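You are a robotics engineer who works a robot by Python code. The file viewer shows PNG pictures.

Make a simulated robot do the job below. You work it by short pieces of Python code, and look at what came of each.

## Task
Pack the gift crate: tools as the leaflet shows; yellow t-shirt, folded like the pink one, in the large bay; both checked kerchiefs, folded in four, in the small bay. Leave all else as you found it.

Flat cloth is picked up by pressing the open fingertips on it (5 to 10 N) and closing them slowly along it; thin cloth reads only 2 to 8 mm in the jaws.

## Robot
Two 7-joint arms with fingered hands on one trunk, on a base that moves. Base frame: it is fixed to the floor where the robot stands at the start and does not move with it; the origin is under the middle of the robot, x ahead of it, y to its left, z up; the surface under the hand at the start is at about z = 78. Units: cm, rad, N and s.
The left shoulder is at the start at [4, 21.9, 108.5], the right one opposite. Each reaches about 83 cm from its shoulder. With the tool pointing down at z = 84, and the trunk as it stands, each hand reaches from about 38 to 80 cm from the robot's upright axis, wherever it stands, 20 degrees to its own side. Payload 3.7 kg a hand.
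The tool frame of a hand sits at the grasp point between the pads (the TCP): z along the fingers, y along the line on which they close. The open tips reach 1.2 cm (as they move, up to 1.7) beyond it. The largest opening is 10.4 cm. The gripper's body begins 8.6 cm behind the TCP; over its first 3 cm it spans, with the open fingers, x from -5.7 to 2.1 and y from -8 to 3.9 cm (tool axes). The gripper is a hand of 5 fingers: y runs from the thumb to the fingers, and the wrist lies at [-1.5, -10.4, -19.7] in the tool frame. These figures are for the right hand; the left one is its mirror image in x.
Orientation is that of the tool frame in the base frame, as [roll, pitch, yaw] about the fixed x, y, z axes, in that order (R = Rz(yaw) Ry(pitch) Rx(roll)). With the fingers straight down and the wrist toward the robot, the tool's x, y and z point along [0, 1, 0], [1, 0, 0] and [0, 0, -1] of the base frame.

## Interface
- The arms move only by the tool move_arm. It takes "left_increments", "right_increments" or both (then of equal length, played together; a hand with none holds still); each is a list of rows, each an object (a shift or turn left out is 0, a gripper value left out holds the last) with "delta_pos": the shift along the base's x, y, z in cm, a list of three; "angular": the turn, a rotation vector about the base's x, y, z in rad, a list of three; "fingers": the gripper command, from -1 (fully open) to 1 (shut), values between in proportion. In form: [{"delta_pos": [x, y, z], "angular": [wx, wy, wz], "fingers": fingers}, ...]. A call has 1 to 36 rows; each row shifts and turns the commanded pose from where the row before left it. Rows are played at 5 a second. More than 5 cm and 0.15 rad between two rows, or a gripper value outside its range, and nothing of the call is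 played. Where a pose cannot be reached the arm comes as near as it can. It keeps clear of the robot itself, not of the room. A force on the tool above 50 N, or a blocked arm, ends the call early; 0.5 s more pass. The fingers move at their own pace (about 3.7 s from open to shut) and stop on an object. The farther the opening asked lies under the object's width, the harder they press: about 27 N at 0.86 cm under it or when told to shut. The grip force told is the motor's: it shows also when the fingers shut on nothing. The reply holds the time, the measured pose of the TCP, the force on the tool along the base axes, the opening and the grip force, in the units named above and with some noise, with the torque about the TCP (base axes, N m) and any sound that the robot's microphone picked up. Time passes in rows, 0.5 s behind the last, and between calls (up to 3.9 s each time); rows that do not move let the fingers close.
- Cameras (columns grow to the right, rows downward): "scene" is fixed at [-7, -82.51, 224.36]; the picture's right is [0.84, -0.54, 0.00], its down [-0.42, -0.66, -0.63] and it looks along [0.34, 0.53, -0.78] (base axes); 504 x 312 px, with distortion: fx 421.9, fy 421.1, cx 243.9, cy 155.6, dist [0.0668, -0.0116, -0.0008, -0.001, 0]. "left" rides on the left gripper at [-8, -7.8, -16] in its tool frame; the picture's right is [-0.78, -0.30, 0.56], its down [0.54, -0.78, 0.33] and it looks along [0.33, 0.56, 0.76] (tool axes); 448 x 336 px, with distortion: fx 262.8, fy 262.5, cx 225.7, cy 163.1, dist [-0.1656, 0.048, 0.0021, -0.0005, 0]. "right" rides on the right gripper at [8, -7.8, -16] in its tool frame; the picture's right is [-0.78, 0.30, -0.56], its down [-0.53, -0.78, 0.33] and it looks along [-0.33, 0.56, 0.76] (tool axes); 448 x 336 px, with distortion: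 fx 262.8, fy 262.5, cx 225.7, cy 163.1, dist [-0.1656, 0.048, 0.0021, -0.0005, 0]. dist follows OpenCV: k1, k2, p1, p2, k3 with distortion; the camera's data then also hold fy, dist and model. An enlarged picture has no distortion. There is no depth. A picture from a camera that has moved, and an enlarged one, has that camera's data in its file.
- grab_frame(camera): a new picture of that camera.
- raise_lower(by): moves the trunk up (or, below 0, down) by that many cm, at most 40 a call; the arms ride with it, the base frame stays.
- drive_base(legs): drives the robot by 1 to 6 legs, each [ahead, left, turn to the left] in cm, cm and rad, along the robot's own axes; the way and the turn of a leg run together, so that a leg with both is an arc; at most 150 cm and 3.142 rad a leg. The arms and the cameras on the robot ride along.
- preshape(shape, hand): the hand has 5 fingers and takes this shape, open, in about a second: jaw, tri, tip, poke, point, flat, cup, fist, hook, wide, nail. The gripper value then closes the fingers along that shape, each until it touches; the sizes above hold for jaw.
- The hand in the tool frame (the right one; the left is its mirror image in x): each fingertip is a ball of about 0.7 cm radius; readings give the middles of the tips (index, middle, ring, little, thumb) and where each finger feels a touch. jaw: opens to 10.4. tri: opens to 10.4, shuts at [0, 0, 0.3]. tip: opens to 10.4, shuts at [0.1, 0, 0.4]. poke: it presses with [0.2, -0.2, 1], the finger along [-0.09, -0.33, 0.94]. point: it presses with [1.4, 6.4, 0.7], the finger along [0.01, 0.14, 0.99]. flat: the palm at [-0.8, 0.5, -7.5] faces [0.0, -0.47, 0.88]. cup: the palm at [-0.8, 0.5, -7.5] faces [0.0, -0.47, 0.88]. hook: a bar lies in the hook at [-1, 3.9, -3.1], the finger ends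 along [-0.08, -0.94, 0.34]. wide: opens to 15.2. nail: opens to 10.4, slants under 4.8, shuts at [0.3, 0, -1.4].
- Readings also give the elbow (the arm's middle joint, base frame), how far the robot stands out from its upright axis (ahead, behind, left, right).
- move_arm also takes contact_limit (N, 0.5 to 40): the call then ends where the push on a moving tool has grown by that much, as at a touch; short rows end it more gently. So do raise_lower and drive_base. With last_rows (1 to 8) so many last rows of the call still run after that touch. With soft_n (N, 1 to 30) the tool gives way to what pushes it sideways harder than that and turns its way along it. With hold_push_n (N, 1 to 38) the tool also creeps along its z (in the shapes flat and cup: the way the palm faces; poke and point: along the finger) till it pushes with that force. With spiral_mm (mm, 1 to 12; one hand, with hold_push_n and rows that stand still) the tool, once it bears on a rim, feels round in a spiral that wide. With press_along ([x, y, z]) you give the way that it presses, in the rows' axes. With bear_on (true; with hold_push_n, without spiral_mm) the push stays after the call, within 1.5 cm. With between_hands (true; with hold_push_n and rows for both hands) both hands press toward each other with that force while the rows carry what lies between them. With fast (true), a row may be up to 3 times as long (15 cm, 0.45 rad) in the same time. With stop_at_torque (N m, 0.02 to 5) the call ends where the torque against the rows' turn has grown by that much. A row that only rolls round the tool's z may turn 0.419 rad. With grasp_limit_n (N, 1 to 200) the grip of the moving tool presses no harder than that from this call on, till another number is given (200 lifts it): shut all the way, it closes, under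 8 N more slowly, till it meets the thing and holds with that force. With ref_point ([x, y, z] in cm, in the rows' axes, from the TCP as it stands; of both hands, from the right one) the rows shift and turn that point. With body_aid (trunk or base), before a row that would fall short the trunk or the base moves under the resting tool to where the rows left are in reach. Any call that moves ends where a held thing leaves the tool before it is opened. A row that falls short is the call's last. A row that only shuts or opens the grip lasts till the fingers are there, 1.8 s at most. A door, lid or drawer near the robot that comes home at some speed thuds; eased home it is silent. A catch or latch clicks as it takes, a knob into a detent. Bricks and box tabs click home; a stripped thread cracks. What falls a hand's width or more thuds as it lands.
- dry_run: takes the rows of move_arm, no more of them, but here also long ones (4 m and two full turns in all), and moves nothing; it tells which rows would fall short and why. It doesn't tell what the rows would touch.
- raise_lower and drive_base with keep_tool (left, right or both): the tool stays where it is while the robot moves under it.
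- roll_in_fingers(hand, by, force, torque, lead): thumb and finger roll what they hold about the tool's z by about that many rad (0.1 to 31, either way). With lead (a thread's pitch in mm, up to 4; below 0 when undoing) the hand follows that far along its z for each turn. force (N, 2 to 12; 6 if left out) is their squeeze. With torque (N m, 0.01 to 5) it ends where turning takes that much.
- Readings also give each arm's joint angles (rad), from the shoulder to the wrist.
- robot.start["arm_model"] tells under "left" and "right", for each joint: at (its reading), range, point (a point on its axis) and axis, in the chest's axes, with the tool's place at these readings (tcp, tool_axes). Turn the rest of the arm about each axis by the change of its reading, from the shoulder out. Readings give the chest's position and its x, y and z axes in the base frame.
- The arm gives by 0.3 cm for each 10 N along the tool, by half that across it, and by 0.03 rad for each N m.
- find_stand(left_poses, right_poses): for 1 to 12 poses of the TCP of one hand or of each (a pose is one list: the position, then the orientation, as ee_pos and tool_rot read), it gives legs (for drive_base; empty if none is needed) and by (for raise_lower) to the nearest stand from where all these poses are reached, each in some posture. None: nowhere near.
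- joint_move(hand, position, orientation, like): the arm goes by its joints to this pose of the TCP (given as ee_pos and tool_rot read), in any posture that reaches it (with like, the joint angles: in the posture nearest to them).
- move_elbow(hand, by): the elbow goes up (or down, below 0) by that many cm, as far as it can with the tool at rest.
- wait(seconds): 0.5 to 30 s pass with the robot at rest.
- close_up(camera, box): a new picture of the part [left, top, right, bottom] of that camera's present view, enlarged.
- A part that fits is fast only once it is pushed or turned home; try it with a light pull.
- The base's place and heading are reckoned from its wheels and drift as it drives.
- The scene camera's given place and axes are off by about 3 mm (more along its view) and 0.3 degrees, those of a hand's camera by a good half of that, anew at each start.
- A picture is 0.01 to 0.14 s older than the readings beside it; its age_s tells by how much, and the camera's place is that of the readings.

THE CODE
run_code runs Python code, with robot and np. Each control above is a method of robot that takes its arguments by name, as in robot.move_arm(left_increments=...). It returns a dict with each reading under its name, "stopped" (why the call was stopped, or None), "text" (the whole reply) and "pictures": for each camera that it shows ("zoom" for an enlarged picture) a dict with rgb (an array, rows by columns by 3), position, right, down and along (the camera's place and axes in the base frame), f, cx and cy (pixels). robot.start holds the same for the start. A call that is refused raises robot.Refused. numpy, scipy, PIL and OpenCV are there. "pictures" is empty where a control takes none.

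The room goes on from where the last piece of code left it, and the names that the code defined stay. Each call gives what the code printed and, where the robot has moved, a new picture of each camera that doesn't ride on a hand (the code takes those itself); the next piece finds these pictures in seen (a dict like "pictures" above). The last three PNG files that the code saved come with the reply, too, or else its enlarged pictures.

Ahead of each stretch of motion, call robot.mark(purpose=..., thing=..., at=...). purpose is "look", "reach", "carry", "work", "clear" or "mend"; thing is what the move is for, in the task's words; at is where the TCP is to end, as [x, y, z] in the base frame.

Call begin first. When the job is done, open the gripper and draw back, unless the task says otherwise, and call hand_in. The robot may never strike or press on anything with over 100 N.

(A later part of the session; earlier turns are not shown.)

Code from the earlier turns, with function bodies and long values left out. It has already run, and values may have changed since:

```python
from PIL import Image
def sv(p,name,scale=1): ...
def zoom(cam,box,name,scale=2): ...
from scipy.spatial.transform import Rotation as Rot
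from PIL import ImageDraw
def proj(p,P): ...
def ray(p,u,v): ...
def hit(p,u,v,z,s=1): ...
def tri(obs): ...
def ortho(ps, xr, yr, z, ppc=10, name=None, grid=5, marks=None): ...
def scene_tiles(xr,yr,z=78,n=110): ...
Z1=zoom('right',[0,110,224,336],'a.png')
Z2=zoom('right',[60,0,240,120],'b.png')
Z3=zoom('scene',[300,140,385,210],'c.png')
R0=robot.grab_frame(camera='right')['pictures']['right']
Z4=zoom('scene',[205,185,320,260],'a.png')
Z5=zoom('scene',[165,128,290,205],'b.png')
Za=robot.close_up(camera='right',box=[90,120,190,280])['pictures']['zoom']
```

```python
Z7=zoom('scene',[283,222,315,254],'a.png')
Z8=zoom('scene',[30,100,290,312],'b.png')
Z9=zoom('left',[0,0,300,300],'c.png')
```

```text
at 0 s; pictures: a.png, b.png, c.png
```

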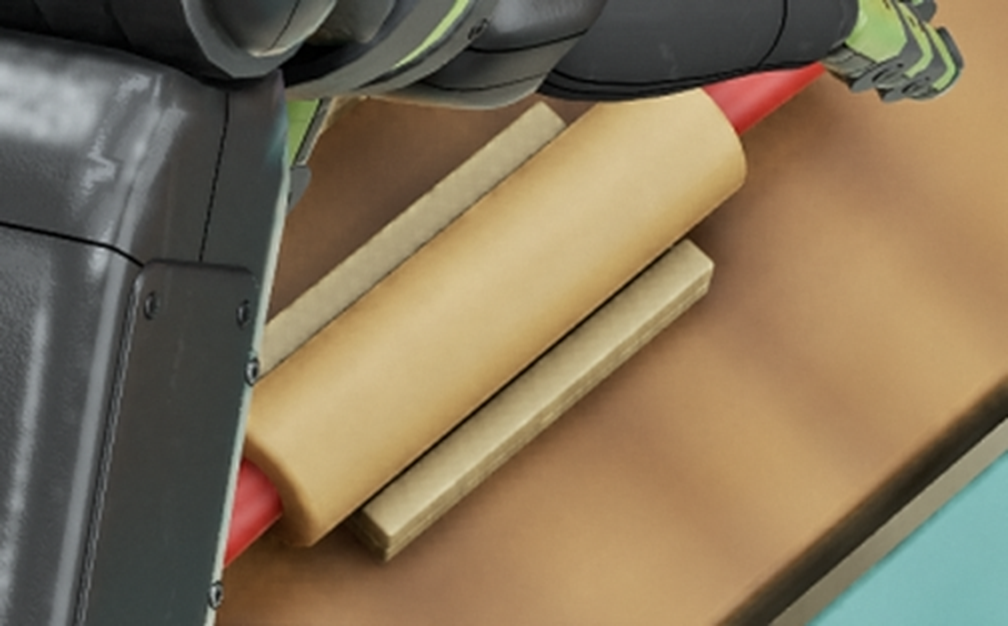

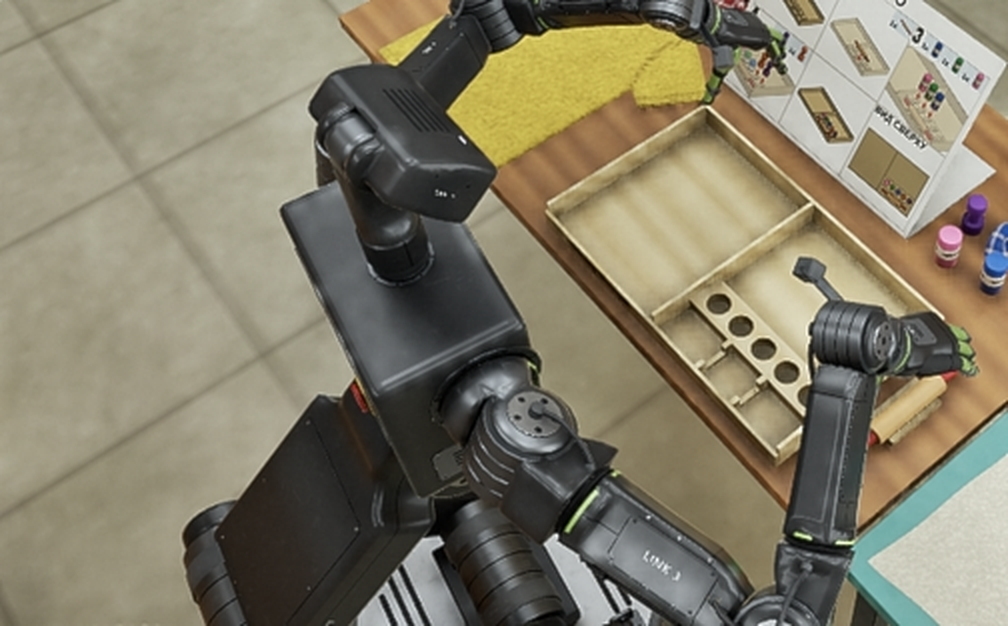

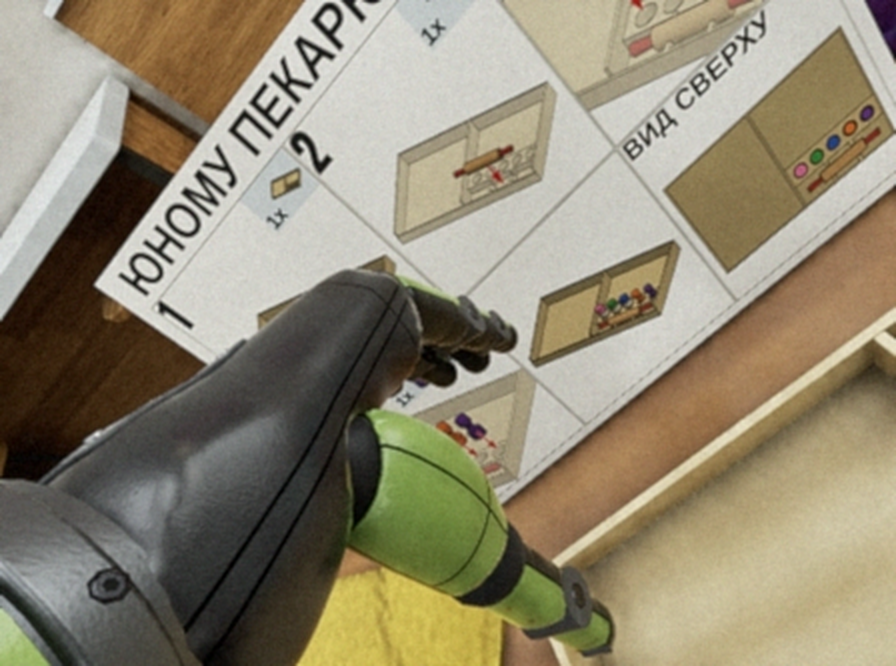

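```python
S0=robot.start['pictures']['scene']
uv=proj(S0,[95.9,64,78])[0]; print('leaflet TL',tri([(S0,uv[0],uv[1],1),(Z9,95,285,2)]))
Zl=zoom('scene',[236,65,336,180],'a.png')
print('leaflet TL',tri([(Zl,359,17,2),(Z9,95,285,2)]))
for z in (100,102,104,106): print(hit(Zl,752,307,z,2))
print('foot',hit(Zl,731,506,78,2),hit(Zl,565,626,78,2))
A=0.135
U=np.array([np.cos(A),np.sin(A),0]);V=np.array([-np.sin(A),np.cos(A),0]);UP=np.array([0,0,1.])
ST=dict(robot.start)
def upd(r):
    for k,v in r.items():
        if k not in('pictures',): ST[k]=v
    return r
def pos(h): return np.array(ST[h+'_ee_pos'],float)
def rot(h): return Rot.from_euler('xyz',ST[h+'_tool_rot'])
def down(yaw,lean=0,side=0):
    # yaw: heading of tool y from base x ; lean: fingers swing toward tool +y ; side: about tool y
    R=Rot.from_euler('z',yaw)*Rot.from_matrix(np.array([[0,1,0],[1,0,0],[0,0,-1.]]).T)
    return R*Rot.from_rotvec([-lean,0,0])*Rot.from_rotvec([0,side,0])
def G(w): return float(np.clip(1-2*w/10.4,-1,1))
def pl(p,R): return [float(x) for x in p]+[float(x) for x in R.as_euler('xyz')]
def one(h,p,R,p0=None,R0_=None):
    p0=pos(h) if p0 is None else np.asarray(p0,float); R0_=rot(h) if R0_ is None else R0_
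    return {'delta_pos':[float(x) for x in np.asarray(p)-p0],'angular':[float(x) for x in (R*R0_.inv()).as_rotvec()]}
def dry(h,wps):
    rows=[];p0=pos(h);Rr=rot(h)
    for w in wps:
        rows.append(one(h,w[0],w[1],p0,Rr)); p0=np.asarray(w[0],float);Rr=w[1]
    r=robot.dry_run(**{h+'_increments':rows}); return r['text']
print(down(0).as_euler('xyz'),down(0,0.3).as_matrix())
print(dry('right',[([52.3,-28.6,90],down(A+np.pi/2)),([52.3,-28.6,80],down(A+np.pi/2)),([52.3,-28.6,90],down(A+np.pi/2)),([34.7,-12.7,90],down(A)),([34.7,-12.7,81.5],down(A))]))
print(dry('right',[([37.6,-31.7,90],down(0.5)),([37.6,-31.7,84],down(0.5)),([39.8,-7.4,92],down(0.8)),([39.8,-7.4,84],down(0.8))]))
for yaw,lean in((0,0),(0.5,0),(0.5,0.4),(0.8,0.5),(0.3,0.6)):
    print(yaw,lean,robot.find_stand(right_poses=[pl([91.5,-5.7,84],down(yaw,lean))])['text'])
```

```text
leaflet TL (array([ 76.87,  37.15, 104.96]), array([0.15, 0.15]))
leaflet TL (array([ 76.84,  37.15, 104.97]), array([0.12, 0.12]))
[ 86.54  -1.52 100.  ]
[ 85.04  -2.83 102.  ]
[ 83.54  -4.13 104.  ]
[ 82.03  -5.43 106.  ]
foot [87.18 -3.59 78.  ] [68.48 -5.97 78.  ]
[3.14 0.   1.57] [[ 0.    0.96  0.3 ]
 [ 1.    0.    0.  ]
 [ 0.    0.3  -0.96]]
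right hand would fall short: row 1, 2, 3, 4, 5 (row 1: joint 7 at its end (1 is at the shoulder); short by 8.6 cm and 1.222 rad; the last pose is in reach with the trunk moved by 5.0 cm; with body_aid the robot looks for a place from which the rows are in reach)
right fingertips at the last pose, as now bent (base frame): [[40.3, -11.2, 81.3], [40.6, -12.9, 81.2], [40.8, -14.6, 81.6], [40.8, -16.1, 83.5], [28.8, -13.4, 81.4]]
every row is in reach
right fingertips at the last pose, as now bent (base frame): [[43.3, -2.7, 83.8], [44.6, -3.9, 83.7], [45.8, -5.0, 84.1], [46.8, -6.2, 86.0], [35.6, -11.5, 83.9]]
0 0 legs: [[22.5, 7.5, 0.0], [0.0, 0.0, 0.262]]
by: 0.0
0.5 0 legs: [[22.5, 0.0, 0.0], [0.0, 0.0, 0.524]]
by: 0.0
0.5 0.4 legs: [[22.5, 0.0, 0.0], [0.0, 0.0, 0.262]]
by: 0.0
0.8 0.5 legs: [[22.5, 0.0, 0.0], [0.0, 0.0, 0.262]]
by: 0.0
0.3 0.6 legs: [[22.5, 7.5, 0.0]]
by: 0.0
at 0 s; pictures: scene, a.png
```

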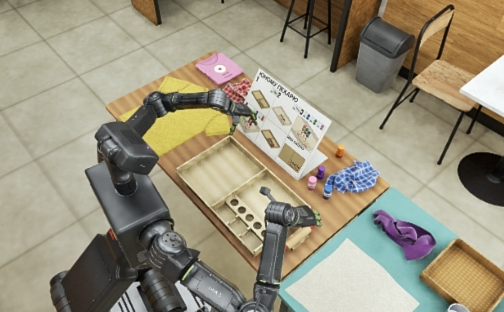

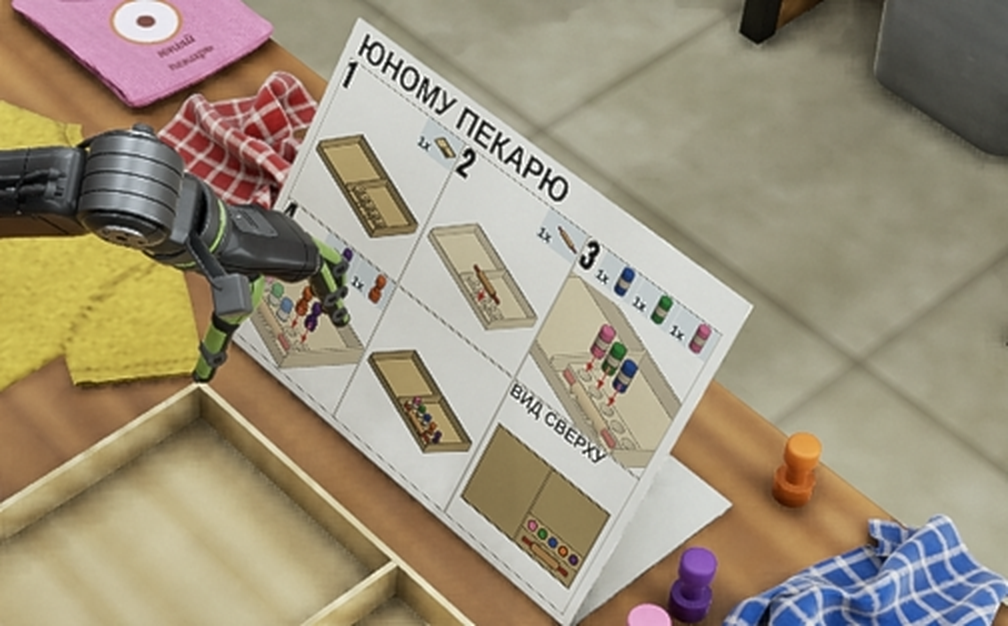

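```python
from scipy.optimize import least_squares
AM=robot.start['arm_model']
def fk(h,q):
    m=AM[h]; R=np.eye(3); t=np.zeros(3); pts=[]
    for i in range(7):
        a=np.array(m['axis'][i]);a/=np.linalg.norm(a); p=np.array(m['point'][i]); pts.append(R@p+t)
        Ri=Rot.from_rotvec(a*(q[i]-m['at'][i])).as_matrix(); t=R@(p-Ri@p)+t; R=R@Ri
    return R@np.array(m['tcp'])+t, R@np.array(m['tool_axes']).T, np.array(pts)
def chest(base=None,z=None):
    if base is None: base=ST['robot x, y, heading']
    if z is None: z=ST['chest position'][2]
    return np.array([base[0],base[1],z]),Rot.from_euler('z',base[2]).as_matrix()
def ik(h,p,R,q0=None,base=None,z=None,w=0.02,margin=0.05):
    c,Rc=chest(base,z); pc=Rc.T@(np.asarray(p,float)-c); Rt=Rc.T@R.as_matrix()
    rg=np.array(AM[h]['range']); lo,hi=rg[:,0]+margin,rg[:,1]-margin
    q0=np.clip(np.array(ST[h+'_joint angles'] if q0 is None else q0,float),lo+1e-3,hi-1e-3)
    def f(q):
        P,Rm,_=fk(h,q); return np.r_[P-pc,20*Rot.from_matrix(Rm@Rt.T).as_rotvec(),w*(q-q0)*10]
    s=least_squares(f,q0,bounds=(lo,hi),max_nfev=60); e=np.linalg.norm(s.fun[:6]); pts=fk(h,s.x)[2]@Rc.T+c
    return s.x,round(e,2),pts
qf=[1.105,1.161,-0.611,2.042,1.19,-1.63,0.667]
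print(fk('right',qf)[:2])
for nm,p,R in [('pin',[52.3,-28.6,80],down(A+np.pi/2)),('pin-',[52.3,-28.6,80],down(A-np.pi/2)),('cradle',[34.7,-12.7,81.5],down(A)),('green',[37.6,-31.7,84],down(0.5)),('h1',[39,-2.9,84],down(0.6)),('pink',[70.5,-12.5,84],down(0.5)),('purple',[77.1,-10.2,84],down(0.5,0.3))]:
    for q0 in (None,qf):
        q,e,pts=ik('right',p,R,q0); print(nm,q,e,'elbow',pts[3],'wrist',pts[5])
print(dry('right',[([52.3,-28.6,90],down(A-np.pi/2)),([52.3,-28.6,80],down(A-np.pi/2)),([52.3,-28.6,90],down(A-np.pi/2)),([34.7,-12.7,90],down(A)),([34.7,-12.7,81.5],down(A))]))
```

```text
(array([ 45.9 , -32.24,  -8.74]), array([[-0.  ,  1.  ,  0.01],
       [ 1.  ,  0.  , -0.  ],
       [-0.  ,  0.01, -1.  ]]))
pin [ 1.34  0.43 -2.52  0.08 -2.81 -1.81 -2.08] 7.78 elbow [ 32.2  -33.96 100.24] wrist [ 58.25 -45.77  93.67]
pin [ 0.97  0.66 -0.63  1.06  1.55 -1.74 -1.47] 0.01 elbow [ 26.2  -40.46  95.39] wrist [ 55.18 -38.74  99.73]
pin- [ 1.28  0.66 -1.42  1.55 -2.3   1.96 -0.92] 0.01 elbow [ 29.28 -39.76 101.3 ] wrist [ 49.41 -18.47  99.73]
pin- [ 1.28  0.66 -1.42  1.55  0.84 -1.96  2.23] 0.01 elbow [ 29.28 -39.77 101.31] wrist [ 49.4  -18.46  99.72]
cradle [ 0.73  0.74 -1.01  2.46 -2.63  1.76 -2.  ] 1.09 elbow [ 21.11 -42.2   91.05] wrist [ 25.99 -15.15 101.32]
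cradle [ 0.72  0.74 -1.01  2.46  0.51 -1.76  1.14] 1.1 elbow [ 21.06 -42.15  90.95] wrist [ 25.98 -15.14 101.32]
green [ 0.79  1.62 -0.99  2.24 -1.8   0.75 -2.93] 0.01 elbow [  4.99 -53.74 109.19] wrist [ 29.16 -38.02 103.73]
green [ 0.79  1.62 -0.99  2.24  1.34 -0.75  0.21] 0.01 elbow [  4.98 -53.74 109.19] wrist [ 29.15 -38.01 103.72]
h1 [ 0.93  0.54 -1.07  2.24 -2.43  1.54 -2.36] 0.0 elbow [ 27.03 -36.85  92.55] wrist [ 31.24 -10.04 103.73]
h1 [ 0.93  0.54 -1.07  2.24  0.71 -1.54  0.79] 0.0 elbow [ 27.03 -36.85  92.55] wrist [ 31.22 -10.04 103.72]
pink [ 1.58  0.36 -1.81  0.93 -1.58  0.72 -2.95] 1.84 elbow [ 34.35 -31.3  108.37] wrist [ 59.88 -17.71 103.36]
pink [ 1.27  0.23 -0.9   0.74  1.03 -1.08 -0.16] 0.01 elbow [ 34.2  -27.59 100.55] wrist [ 62.03 -18.82 103.72]
purple [ 1.51  0.27 -1.87  0.76 -1.58  0.33 -2.95] 2.37 elbow [ 34.97 -28.57 106.22] wrist [ 61.2  -17.43  99.19]
purple [ 1.29  0.08 -0.75  0.39  1.15 -0.69 -0.51] 0.04 elbow [ 34.86 -23.13 101.19] wrist [ 63.89 -19.08  99.75]
right hand would fall short: row 4, 5 (row 4: joint 4 at its end (1 is at the shoulder); short by 2.2 cm and 0.14 rad; the last pose is in reach with the trunk moved by 5.0 cm; with body_aid the robot looks for a place from which the rows are in reach)
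right fingertips at the last pose, as now bent (base frame): [[40.3, -11.2, 81.3], [40.6, -12.9, 81.2], [40.8, -14.6, 81.6], [40.8, -16.1, 83.5], [28.8, -13.4, 81.4]]
at 0 s; pictures: scene
```

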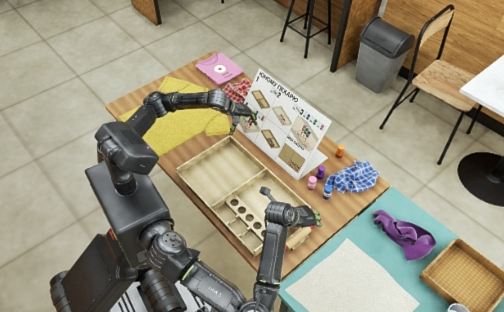

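```python
from scipy.spatial.transform import Slerp
LOG=[]
def brief(r,hs=('left','right')):
    s='t=%.1f stop=%s'%(r.get('t',-1),r.get('stopped'))
    for h in hs:
        s+='\n %s p=%s rot=%s F=%s w=%s gf=%s q=%s el=%s'%(h[0],ST[h+'_ee_pos'],ST[h+'_tool_rot'],ST[h+'_wrist_force'],ST[h+'_grip_width'],ST[h+'_gripper_force'],np.round(ST[h+'_joint angles'],2).tolist(),ST[h+'_elbow'])
    known=('t:','left_','right_','trunk travel','robot x','stands out','chest ')
    ex=[l for l in r['text'].split('\n') if l.strip() and (not l.startswith(known) or 'touch' in l)]
    print(s+('\n  '+' | '.join(ex) if ex else '')+'\n  base %s chest z %.1f'%(ST['robot x, y, heading'],ST['chest position'][2]))
def mkrows(plans,v=4.0,wv=0.125,sm=3,tail=0):
    # plans: {hand:[(p,R[,width[,v]]),...]} equal waypoint counts
    n=len(next(iter(plans.values()))); P={};Q={};W={}
    for h,w in plans.items():
        assert len(w)==n
        P[h]=[pos(h)];Q[h]=[rot(h)];W[h]=[]
        for x in w:
            P[h].append(P[h][-1] if x[0] is None else np.asarray(x[0],float)); Q[h].append(Q[h][-1] if x[1] is None else x[1]); W[h].append(x[2] if len(x)>2 else None)
    T=[0]
    for i in range(n):
        d=0.3
        for h in plans:
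            vi=plans[h][i][3] if len(plans[h][i])>3 else v
            d=max(d,np.linalg.norm(P[h][i+1]-P[h][i])/vi,(Q[h][i+1]*Q[h][i].inv()).magnitude()/wv)
        T.append(T[-1]+d)
    N=int(np.ceil(T[-1]-1e-6)); T=np.array(T)*N/T[-1]; ts=np.clip(np.arange(-(sm-1),N+sm),0,N); ts=np.minimum(ts,T[-1]); out={}
    for h in plans:
        pp=np.stack([np.interp(ts,T,np.array(P[h])[:,k]) for k in range(3)],1); rr=Slerp(T,Rot.concatenate(Q[h]))(ts)
        ps=[pp[i:i+sm].mean(0) for i in range(len(ts)-sm+1)]; rs=[rr[i:i+sm].mean() for i in range(len(ts)-sm+1)]
        rows=[]
        for i in range(1,len(ps)):
            row={'delta_pos':[float(x) for x in ps[i]-ps[i-1]],'angular':[float(x) for x in (rs[i]*rs[i-1].inv()).as_rotvec()]}
            seg=int(np.clip(np.searchsorted(T,i-0.5-(sm-1)/2)-1,0,n-1))
            ww=[x for x in W[h][:seg+1] if x is not None]
            if ww: row['fingers']=G(ww[-1])
            rows.append(row)
        rows+= [{'delta_pos':[0,0,0]} for _ in range(tail)]
        out[h+'_increments']=rows
    return out
PIC={}
def mv(quiet=False,**kw):
    r=upd(robot.move_arm(**kw)); PIC.update(r.get('pictures') or {})
    if not quiet: brief(r,[h for h in('left','right') if h+'_increments' in kw])
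    return r
def go(left=None,right=None,v=4.0,wv=0.125,sm=3,tail=0,test=False,quiet=False,**kw):
    plans={h:w for h,w in(('left',left),('right',right)) if w}
    rows=mkrows(plans,v,wv,sm,tail); N=len(next(iter(rows.values())))
    if test:
        if N>36: rows=mkrows(plans,v*N/30,wv*N/30,sm,0)
        print(N,'rows:',robot.dry_run(**rows)['text']); return
    for i in range(0,N,36):
        r=mv(quiet=quiet or i+36<N,**{k:x[i:i+36] for k,x in rows.items()},**kw)
        if r.get('stopped'):
            if i+36<N: brief(r)
            break
    return r
def grab(c): 
    PIC[c]=robot.grab_frame(camera=c)['pictures'][c]; return PIC[c]
def mark(p,t,at): robot.mark(purpose=p,thing=t,at=[float(x) for x in at])
def tips(h): return pos(h)+rot(h).apply(np.array(ST[h+'_fingertips']))
mark('reach','rolling pin',[52.3,-28.6,94])
brief(upd(robot.raise_lower(by=6)))
Rp=down(A+np.pi/2)
q,e,_=ik('right',[52.3,-28.8,94],Rp,qf); print(q,e)
r=upd(robot.joint_move(hand='right',position=[52.3,-28.8,94],orientation=[float(x) for x in Rp.as_euler('xyz')],like=[float(x) for x in q])); brief(r)
P1=grab('right'); sv(P1,'a.png',2)
```

```text
t=1.3 stop=None
 l p=[56.21, 17.95, 101.98] rot=[3.14, -0.004, 1.569] F=[-0.4, -0.1, 0.1] w=10.36 gf=0.0 q=[1.35, 0.69, -1.02, 1.75, 0.93, -1.6, 0.86] el=[29.1, 40.81, 109.9]
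 r p=[46.26, -32.41, 105.5] rot=[3.136, 0.002, 1.574] F=[0.0, 0.0, 0.0] w=10.36 gf=0.1 q=[1.1, 1.16, -0.61, 2.04, -1.95, 1.63, -2.48] el=[16.9, -50.61, 109.88]
  base [0.11, -0.14, 0.002] chest z 114.5
[ 1.09  0.68 -0.6   1.11  1.59 -1.86 -1.35] 0.01
t=9.4 stop=None
 l p=[56.18, 17.92, 102.08] rot=[3.138, -0.002, 1.569] F=[0.0, 0.1, -0.1] w=10.36 gf=0.1 q=[1.35, 0.69, -1.02, 1.75, 0.93, -1.6, 0.87] el=[29.2, 40.82, 110.0]
 r p=[52.3, -28.84, 93.98] rot=[-3.141, 0.0, -3.008] F=[0.0, -0.1, -0.2] w=10.39 gf=0.0 q=[1.09, 0.68, -0.6, 1.13, 1.6, -1.86, -1.34] el=[27.2, -41.09, 104.4]
  base [0.11, -0.14, 0.002] chest z 114.5
at 9 s; pictures: scene, a.png
```

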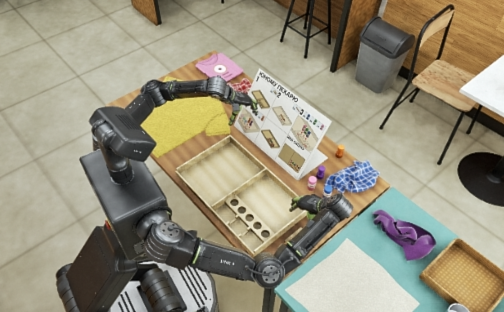

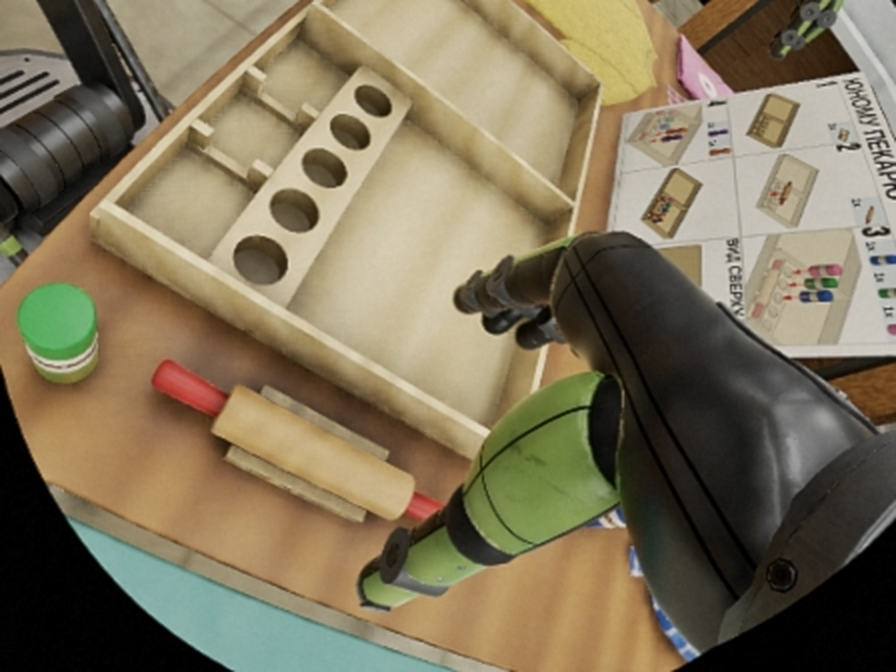

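```python
Y1=zoom('right',[0,130,230,290],'a.png')
Y2=zoom('right',[40,0,220,150],'b.png')
Y3=zoom('scene',[210,185,320,265],'c.png')
```

```text
at 9 s; pictures: a.png, b.png, c.png
```

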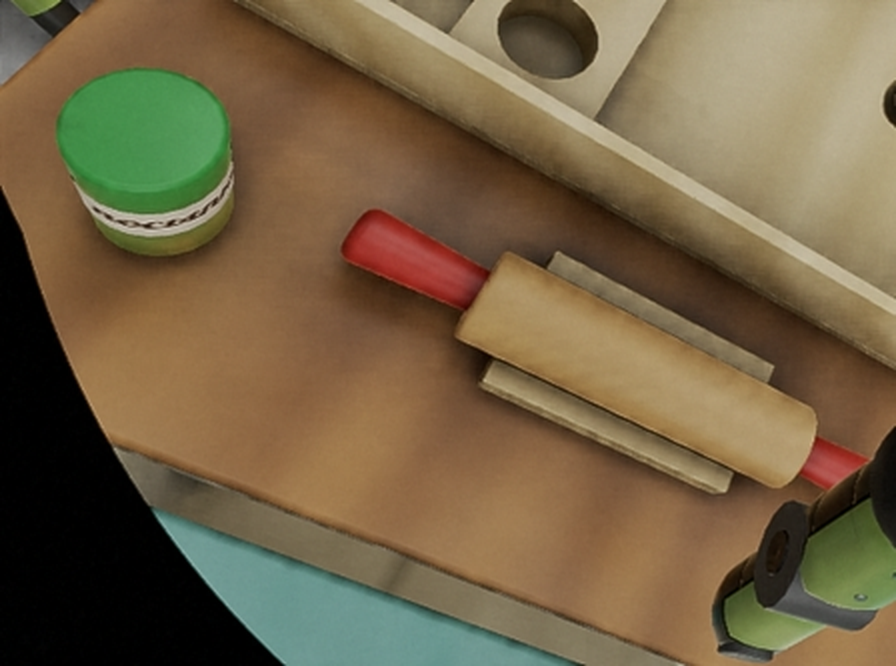

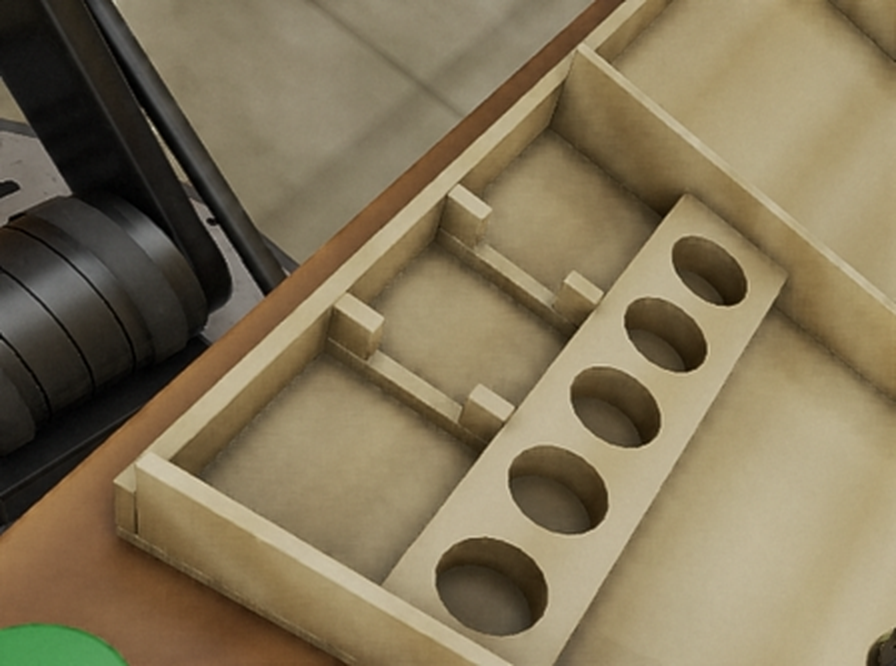

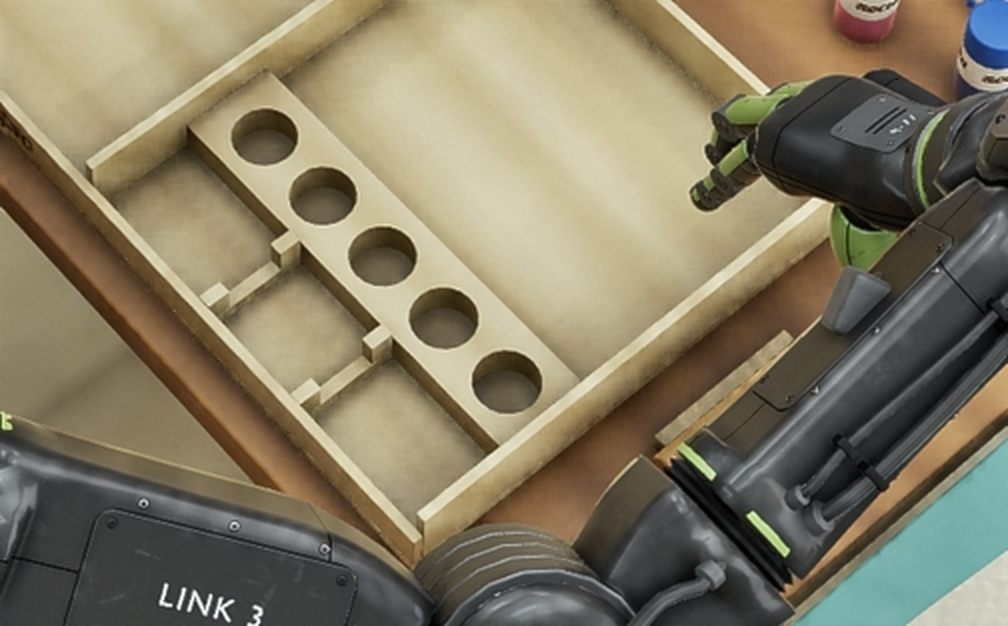

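```python
print('rail L near top outer',tri([(Z1,370,293,2),(Y1,556,251,2)]))
print('rail L far top outer',tri([(Z1,437,142,2),(Y1,774,366,2)]))
print('green top',tri([(Z1,379,556,2),(Y1,143,124,2)]))
print('hole5',tri([(Z1,176,333,2),(Y2,491,586,2)]),tri([(Y3,507,381,2),(Y2,491,586,2)]))
print('hole4',tri([(Z1,42,295,2),(Y2,558,490,2)]),tri([(Y3,443,318,2),(Y2,558,490,2)]))
print('side wall front top inner',tri([(Z1,137,598,2),(Y2,149,452,2)]))
print('front wall top outer',tri([(Z1,146,614,2),(Y2,114,481,2)]))
print('handle end',tri([(Z1,383,415,2),(Y1,362,237,2)]))
for z in (80.5,81,81.5):
    print(z,'holes',[hit(Y2,u,v,z,2)[:2] for u,v in((710,271),(666,335),(616,407),(558,490),(491,586))])
    print('  posts',[hit(Y2,u,v,z,2)[:2] for u,v in((469,202),(585,287),(358,312),(492,402))])
print('rail R top near', hit(Y1,480,381,79,2),'bottom',hit(Y1,480,387,78,2))
print('rail R far', hit(Y1,727,486,79,2),hit(Y1,724,493,78,2))
ortho([P1,Y1,Y2],(28,66),(-38,2),80.8,22,'a.png',grid=2)
ortho([P1,Y1],(38,66),(-38,-18),79.6,30,'b.png',grid=2)
```

```text
rail L near top outer (array([ 47.16, -26.66,  80.16]), array([0.23, 0.23]))
rail L far top outer (array([ 55.75, -25.38,  80.35]), array([0.28, 0.28]))
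green top (array([ 37.72, -31.72,  84.68]), array([0.19, 0.19]))
hole5 (array([ 42.24, -21.11,  81.3 ]), array([0.26, 0.26])) (array([ 42.24, -20.25,  79.61]), array([0.22, 0.22]))
hole4 (array([ 41.61, -16.75,  81.47]), array([0.27, 0.27])) (array([ 41.53, -15.71,  79.83]), array([0.28, 0.28]))
side wall front top inner (array([ 34.43, -25.36,  83.16]), array([0.26, 0.26]))
front wall top outer (array([ 33.93, -25.93,  81.72]), array([0.29, 0.29]))
handle end (array([ 42.55, -29.94,  80.66]), array([0.21, 0.21]))
80.5 holes [array([39.69, -1.95]), array([40.38, -6.62]), array([ 41.06, -11.25]), array([ 41.73, -15.9 ]), array([ 42.39, -20.52])]
  posts [array([32.48, -8.6 ]), array([37.16, -7.74]), array([ 33.53, -15.69]), array([ 38.2 , -14.88])]
81 holes [array([39.79, -2.55]), array([40.47, -7.15]), array([ 41.13, -11.7 ]), array([ 41.79, -16.27]), array([ 42.44, -20.81])]
  posts [array([32.7 , -9.09]), array([37.3 , -8.25]), array([ 33.73, -16.06]), array([ 38.33, -15.27])]
81.5 holes [array([39.89, -3.16]), array([40.56, -7.67]), array([ 41.21, -12.15]), array([ 41.85, -16.64]), array([ 42.5 , -21.11])]
  posts [array([32.92, -9.58]), array([37.44, -8.75]), array([ 33.93, -16.43]), array([ 38.45, -15.65])]
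rail R top near [ 48.13 -30.95  79.  ] bottom [ 48.34 -30.89  78.  ]
rail R far [ 57.16 -29.3   79.  ] [ 57.56 -29.29  78.  ]
at 9 s; pictures: a.png, b.png
```

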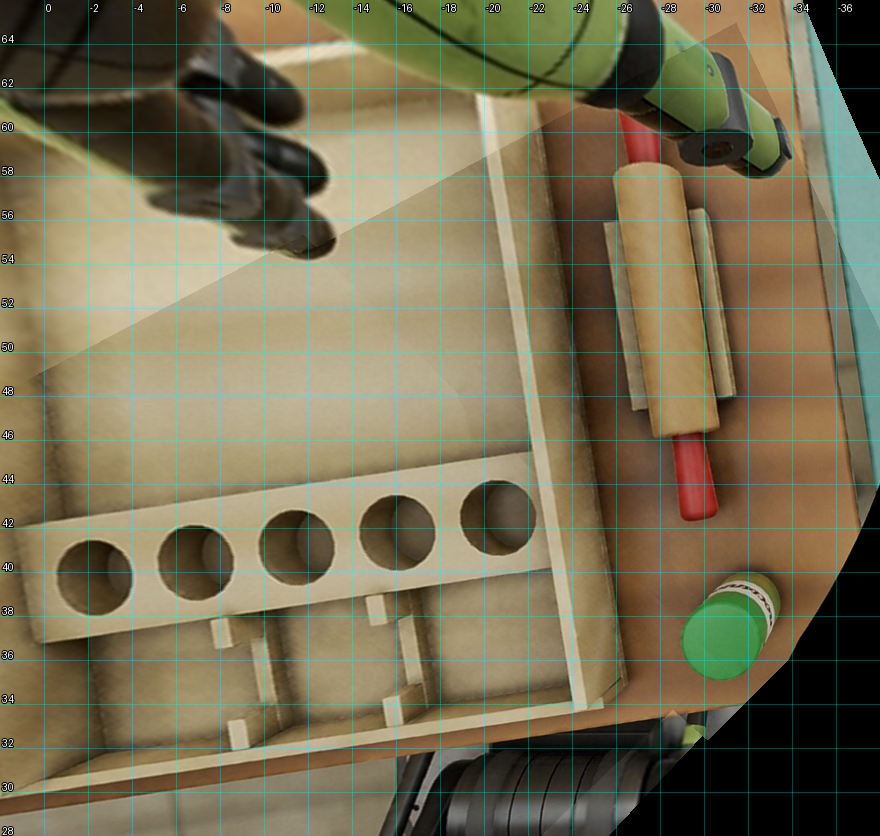

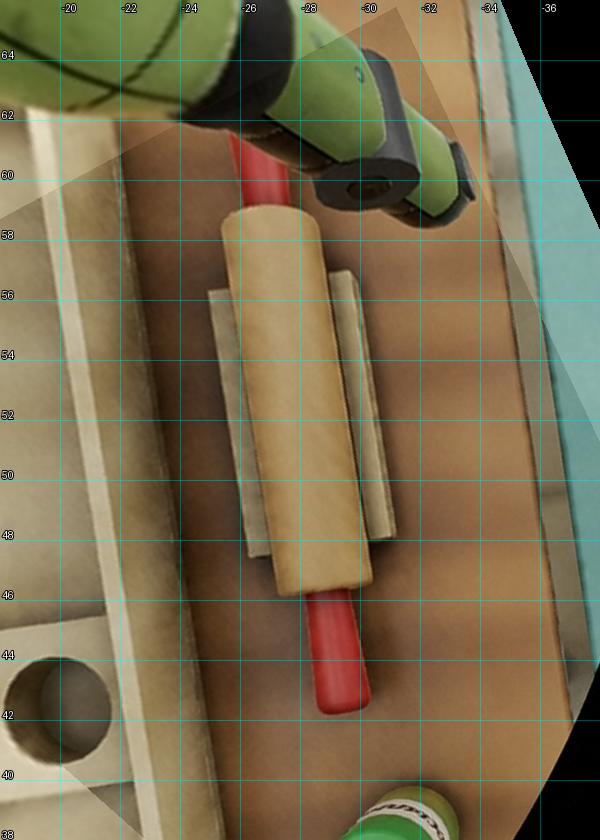

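```python
mark('reach','rolling pin',[52.2,-28.4,80.8])
r=upd(robot.preshape(shape='tri',hand='right')); print(ST['right_fingertips'])
go(right=[([52.0,-28.45,86.5],Rp,4.4,1.0)],tail=2)
print(ST['right_fingertips'])
P2=grab('right'); sv(P2,'a.png',2)
ortho([P2],(38,66),(-38,-18),80.3,30,'b.png',grid=2)
```

```text
[[0.79, 5.87, 0.31], [-0.83, 5.9, 0.4], [-2.54, -0.69, -5.1], [-3.62, -0.9, -5.53], [0.02, -5.9, 0.15]]
t=12.8 stop=None
 r p=[52.06, -28.42, 86.52] rot=[-3.141, 0.0, -3.009] F=[0.3, 0.0, 0.1] w=4.41 gf=0.1 q=[0.99, 0.7, -0.68, 1.11, 1.61, -1.71, -1.44] el=[25.78, -41.41, 102.0]
  right joints allow a turn about the tool's z of: [4.189, -1.571]
  base [0.11, -0.14, 0.002] chest z 114.5
[[0.91, 2.89, 0.45], [-0.92, 2.88, 0.44], [-2.55, -0.69, -5.46], [-3.63, -0.8, -6.14], [0.04, -3.01, 0.28]]
at 13 s; pictures: scene, a.png, b.png
```

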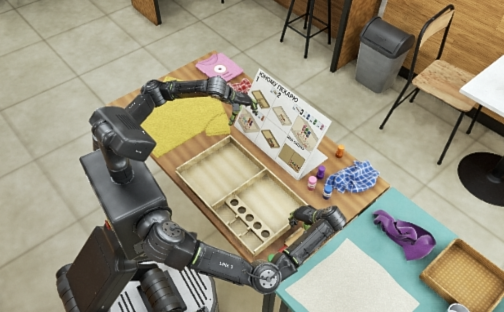

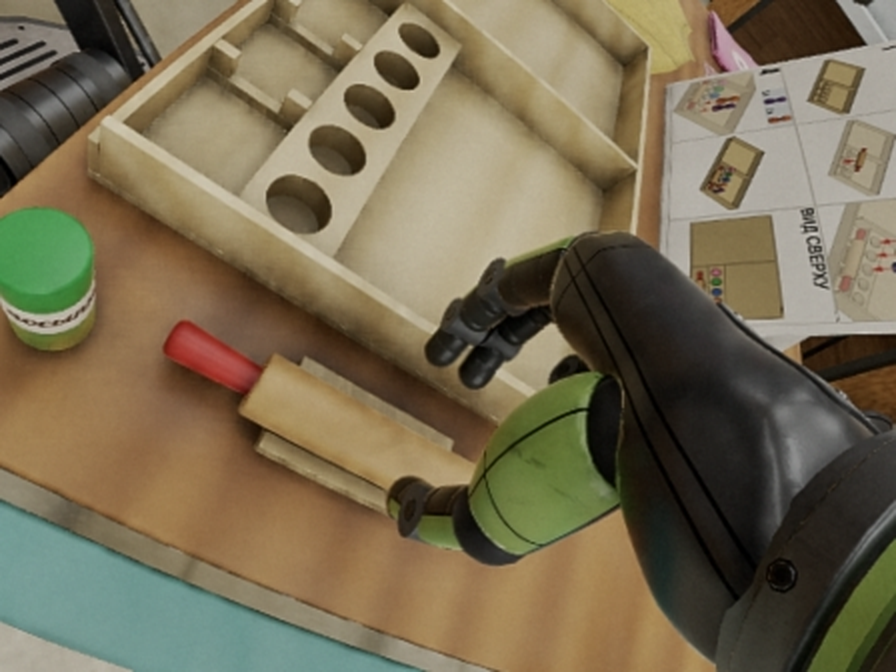

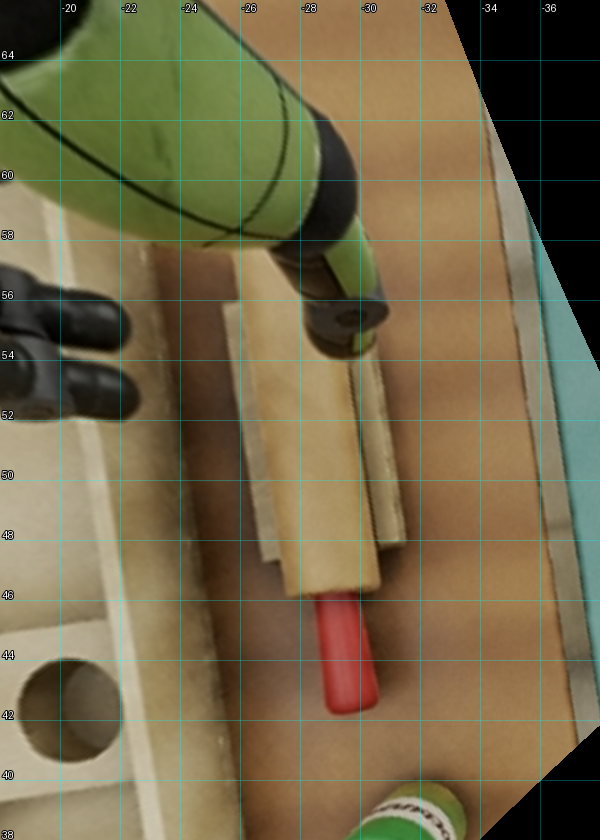

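```python
def sweep(pa,pb,c,half,zs,ppc=15):
    out=[]
    for z in zs:
        a=ortho(pa,(c[0]-half,c[0]+half),(c[1]-half,c[1]+half),z,ppc).astype(float); b=ortho(pb,(c[0]-half,c[0]+half),(c[1]-half,c[1]+half),z,ppc).astype(float)
        a=a-a.mean((0,1));b=b-b.mean((0,1)); out.append((a*b).sum()/np.sqrt((a*a).sum()*(b*b).sum()))
    i=int(np.argmax(out)); return round(zs[i],2),round(out[i],3)
zs=np.arange(76,87,0.1)
for nm,c,hf in(('hole5',(42.3,-20.8),2.0),('hole3',(41.1,-11.7),2.3),('hole2',(40.4,-7.2),2.3),('handle',(43.5,-29.5),2),('rail',(48,-31),1.0),('railL',(47.5,-26.6),0.8),('table edge',(46,-36),1.5),('table',(44,-33),2)):
    print(nm,sweep(P1,P2,c,hf,zs))
Y4=zoom('right',[70,140,270,290],'a.png')
im=Image.open('a.png');d=ImageDraw.Draw(im)
for t in tips('right'):
    u,v=proj(Y4,t)[0]*2+.5; d.ellipse([u-3,v-3,u+3,v+3],fill=(255,0,0))
im.save('a.png')
```

```text
hole5 (np.float64(80.5), np.float64(0.958))
hole3 (np.float64(80.3), np.float64(0.988))
hole2 (np.float64(80.5), np.float64(0.99))
handle (np.float64(79.3), np.float64(0.97))
rail (np.float64(77.0), np.float64(0.974))
railL (np.float64(78.7), np.float64(0.946))
table edge (np.float64(82.4), np.float64(0.923))
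table (np.float64(81.6), np.float64(0.981))
at 13 s; pictures: a.png
```

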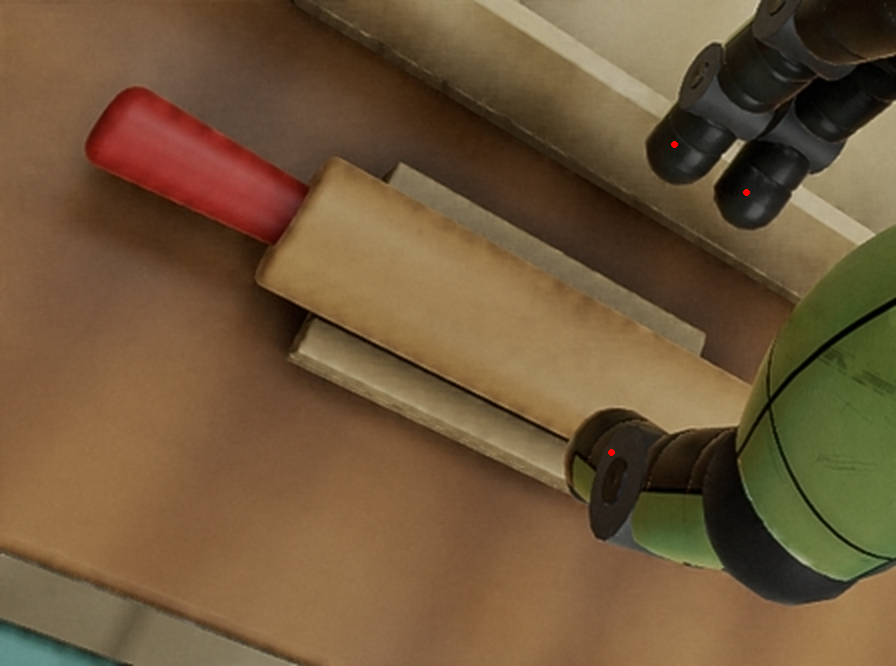

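```python
print(tri([(Y1,556,251,2),(Y4,402,161,2)]),tri([(Y1,774,366,2),(Y4,704,332,2)]),tri([(Y1,480,387,2),(Y4,288,360,2)]))
for z in (78.5,79,79.5,80,80.5):
    a=hit(Y4,330,157,z,2);b=hit(Y4,257,281,z,2); print(z,'barrel end',a,b,(a+b)/2,np.linalg.norm(a-b),'rails',hit(Y4,402,161,z,2),hit(Y4,289,353,z,2))
```

```text
(array([ 47.45, -26.15,  79.08]), array([0.01, 0.01])) (array([ 56.61, -24.56,  78.7 ]), array([0.02, 0.02])) (array([ 48.54, -30.34,  75.49]), array([0.02, 0.02]))
78.5 barrel end [ 46.15 -26.9   78.5 ] [ 46.63 -30.14  78.5 ] [ 46.39 -28.52  78.5 ] 3.273679563175456 rails [ 47.51 -25.88  78.5 ] [ 48.09 -30.98  78.5 ]
79 barrel end [ 46.14 -27.11  79.  ] [ 46.6  -30.29  79.  ] [ 46.37 -28.7   79.  ] 3.205506311130983 rails [ 47.47 -26.11  79.  ] [ 48.03 -31.11  79.  ]
79.5 barrel end [ 46.12 -27.33  79.5 ] [ 46.57 -30.43  79.5 ] [ 46.34 -28.88  79.5 ] 3.1373330590865103 rails [ 47.42 -26.35  79.5 ] [ 47.97 -31.24  79.5 ]
80 barrel end [ 46.1  -27.55  80.  ] [ 46.54 -30.58  80.  ] [ 46.32 -29.07  80.  ] 3.0691598070420407 rails [ 47.37 -26.59  80.  ] [ 47.91 -31.37  80.  ]
80.5 barrel end [ 46.08 -27.76  80.5 ] [ 46.51 -30.73  80.5 ] [ 46.3  -29.25  80.5 ] 3.0009865549975756 rails [ 47.32 -26.83  80.5 ] [ 47.86 -31.5   80.5 ]
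at 13 s; pictures: none, as the robot has not moved
```

```python
go(right=[([52.25,-28.1,82.5],Rp),([52.25,-28.1,79.8],Rp,None,0.5)],sm=2,contact_limit=3)
print(tips('right')); sv(grab('right'),'a.png',2)
```

```text
t=15.7 stop=stopped in row 5 (right hand): the force on the tool changed by as much as was asked; the commanded pose now lies on the row's line, as far along as the tool got
 r p=[52.3, -28.26, 81.73] rot=[-3.141, -0.002, -3.002] F=[0.6, -2.3, -0.1] w=4.38 gf=0.0 q=[0.93, 0.66, -0.7, 1.03, 1.57, -1.65, -1.54] el=[25.7, -40.31, 100.38]
  right_touch: [-, [-0.79, 5.26, -1.31], -, -, -] | right joints allow a turn about the tool's z of: [4.189, -1.396] | stopped in row 5 (right hand): the force on the tool changed by as much as was asked; the commanded pose now lies on the row's line, as far along as the tool got
  base [0.11, -0.14, 0.002] chest z 114.5
[[ 51.   -25.53  81.28]
 [ 52.72 -25.36  81.46]
 [ 54.93 -28.58  87.19]
 [ 56.02 -28.54  87.86]
 [ 52.68 -31.25  81.45]]
at 16 s; pictures: scene, a.png
```

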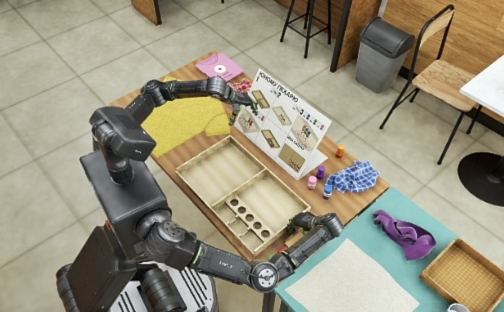

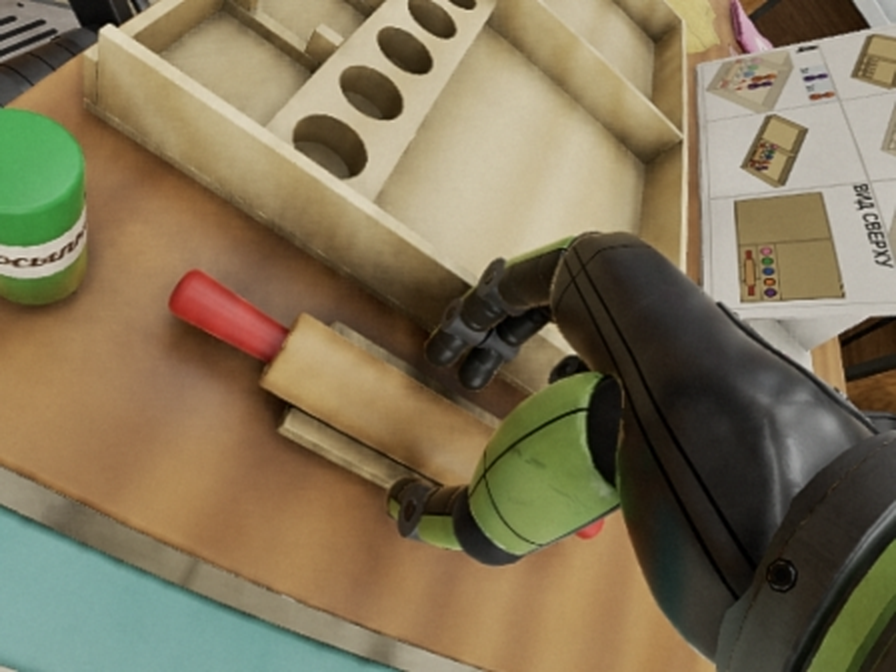

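```python
P3=grab('right')
Y5=zoom('right',[70,120,270,270],'a.png')
print(sweep(P1,P3,(43.5,-29.5),2,zs),sweep(P1,P3,(41.1,-11.7),2.3,zs),sweep(P2,P3,(42.3,-20.8),2.0,zs))
ortho([P3,Y5],(38,66),(-38,-18),79.6,30,'b.png',grid=2)
```

```text
(np.float64(79.7), np.float64(0.938)) (np.float64(80.5), np.float64(0.965)) (np.float64(81.0), np.float64(0.925))
at 16 s; pictures: a.png, b.png
```

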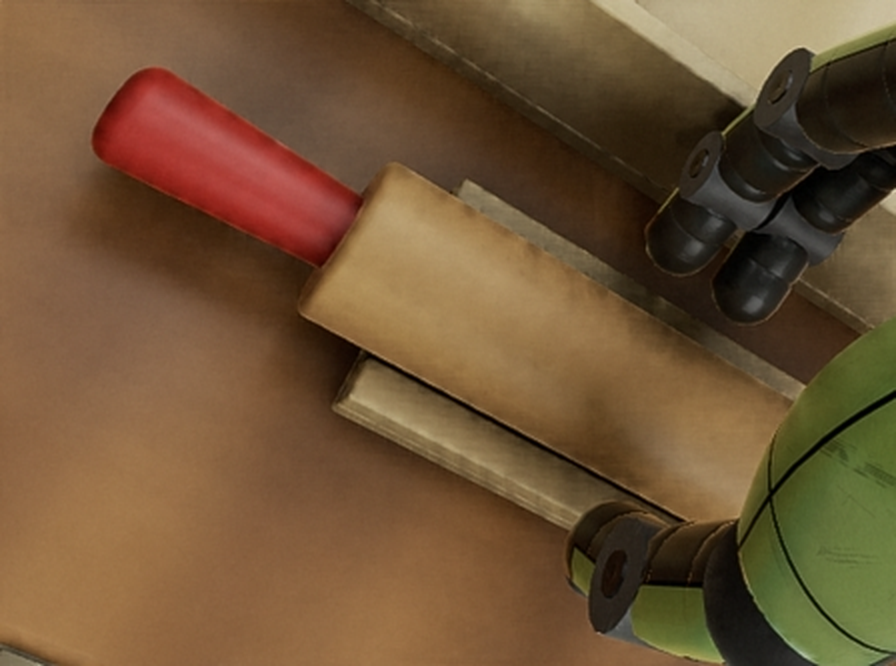

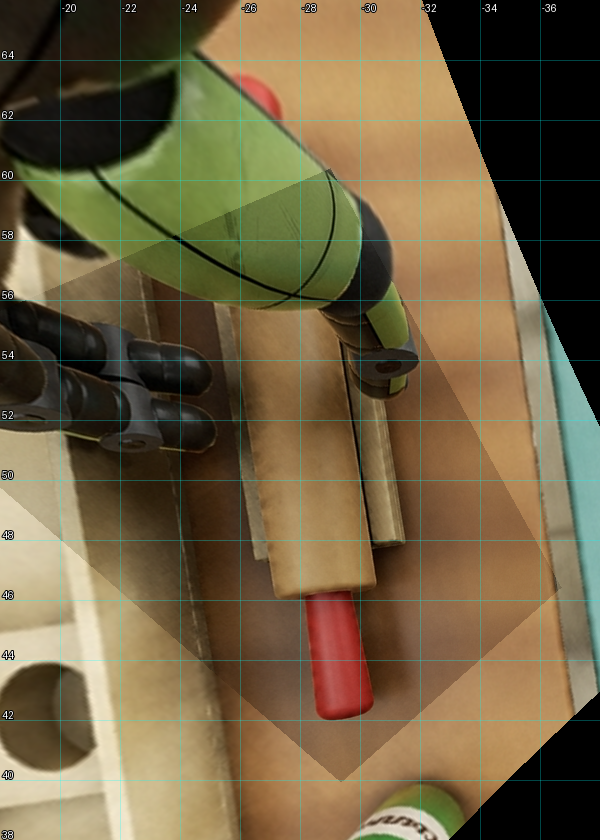

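```python
def in_tool(h,p,u,v,xt,s=2):
    d=rot(h).inv().apply(ray(p,(u+.5)/s-.5,(v+.5)/s-.5)); o=rot(h).inv().apply(np.asarray(p['position'])-pos(h)); return o+d*(xt-o[0])/d[0]
for u,v in((685,237),(702,160),(782,88),(806,48),(712,132),(896,15)): print(in_tool('right',Y5,u,v,1.7),in_tool('right',Y5,u,v,1.0))
for u,v in((615,575),(605,628),(700,635)): print('thumb',in_tool('right',Y5,u,v,0.9),in_tool('right',Y5,u,v,0))
```

```text
[ 1.7   1.45 -1.85] [ 1.    2.51 -0.27]
[ 1.7   3.39 -1.34] [1.   4.66 0.31]
[ 1.7   4.02 -3.44] [ 1.    5.36 -2.03]
[ 1.7   4.76 -3.8 ] [ 1.    6.18 -2.43]
[ 1.7   4.09 -1.3 ] [1.   5.44 0.35]
[ 1.7   3.96 -6.24] [ 1.    5.29 -5.15]
thumb [ 0.9  -4.02 -1.95] [ 0.   -3.52 -0.15]
thumb [ 0.9  -4.77 -2.19] [ 0.   -4.37 -0.43]
thumb [ 0.9  -4.92 -4.58] [ 0.   -4.53 -3.12]
at 16 s; pictures: none, as the robot has not moved
```

```python
mark('reach','rolling pin',[52.3,-28.2,80.6])
Rp2=down(A+np.pi/2,0.24)
go(right=[([52.35,-28.35,82.0],Rp2,3.9)],wv=0.1,sm=2,quiet=True)
go(right=[([52.35,-28.2,80.5],Rp2,None,0.4)],sm=1,contact_limit=2.5)
print(tips('right')); sv(grab('right'),'a.png',2)
```

```text
t=18.4 stop=stopped in row 4 (right hand): the force on the tool changed by as much as was asked; the commanded pose now lies on the row's line, as far along as the tool got
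 r p=[52.39, -28.23, 80.93] rot=[2.899, 0.0, -3.005] F=[-0.2, -0.3, -0.1] w=3.81 gf=0.0 q=[0.94, 0.6, -0.61, 0.76, 1.7, -1.72, -1.74] el=[26.6, -38.9, 100.11]
  right joints allow a turn about the tool's z of: [4.712, -0.349] | stopped in row 4 (right hand): the force on the tool changed by as much as was asked; the commanded pose now lies on the row's line, as far along as the tool got
  base [0.11, -0.14, 0.002] chest z 114.5
[[ 51.21 -25.63  81.14]
 [ 52.76 -25.4   81.15]
 [ 55.19 -29.85  86.06]
 [ 56.38 -29.93  86.75]
 [ 52.76 -30.85  79.99]]
at 18 s; pictures: scene, a.png
```

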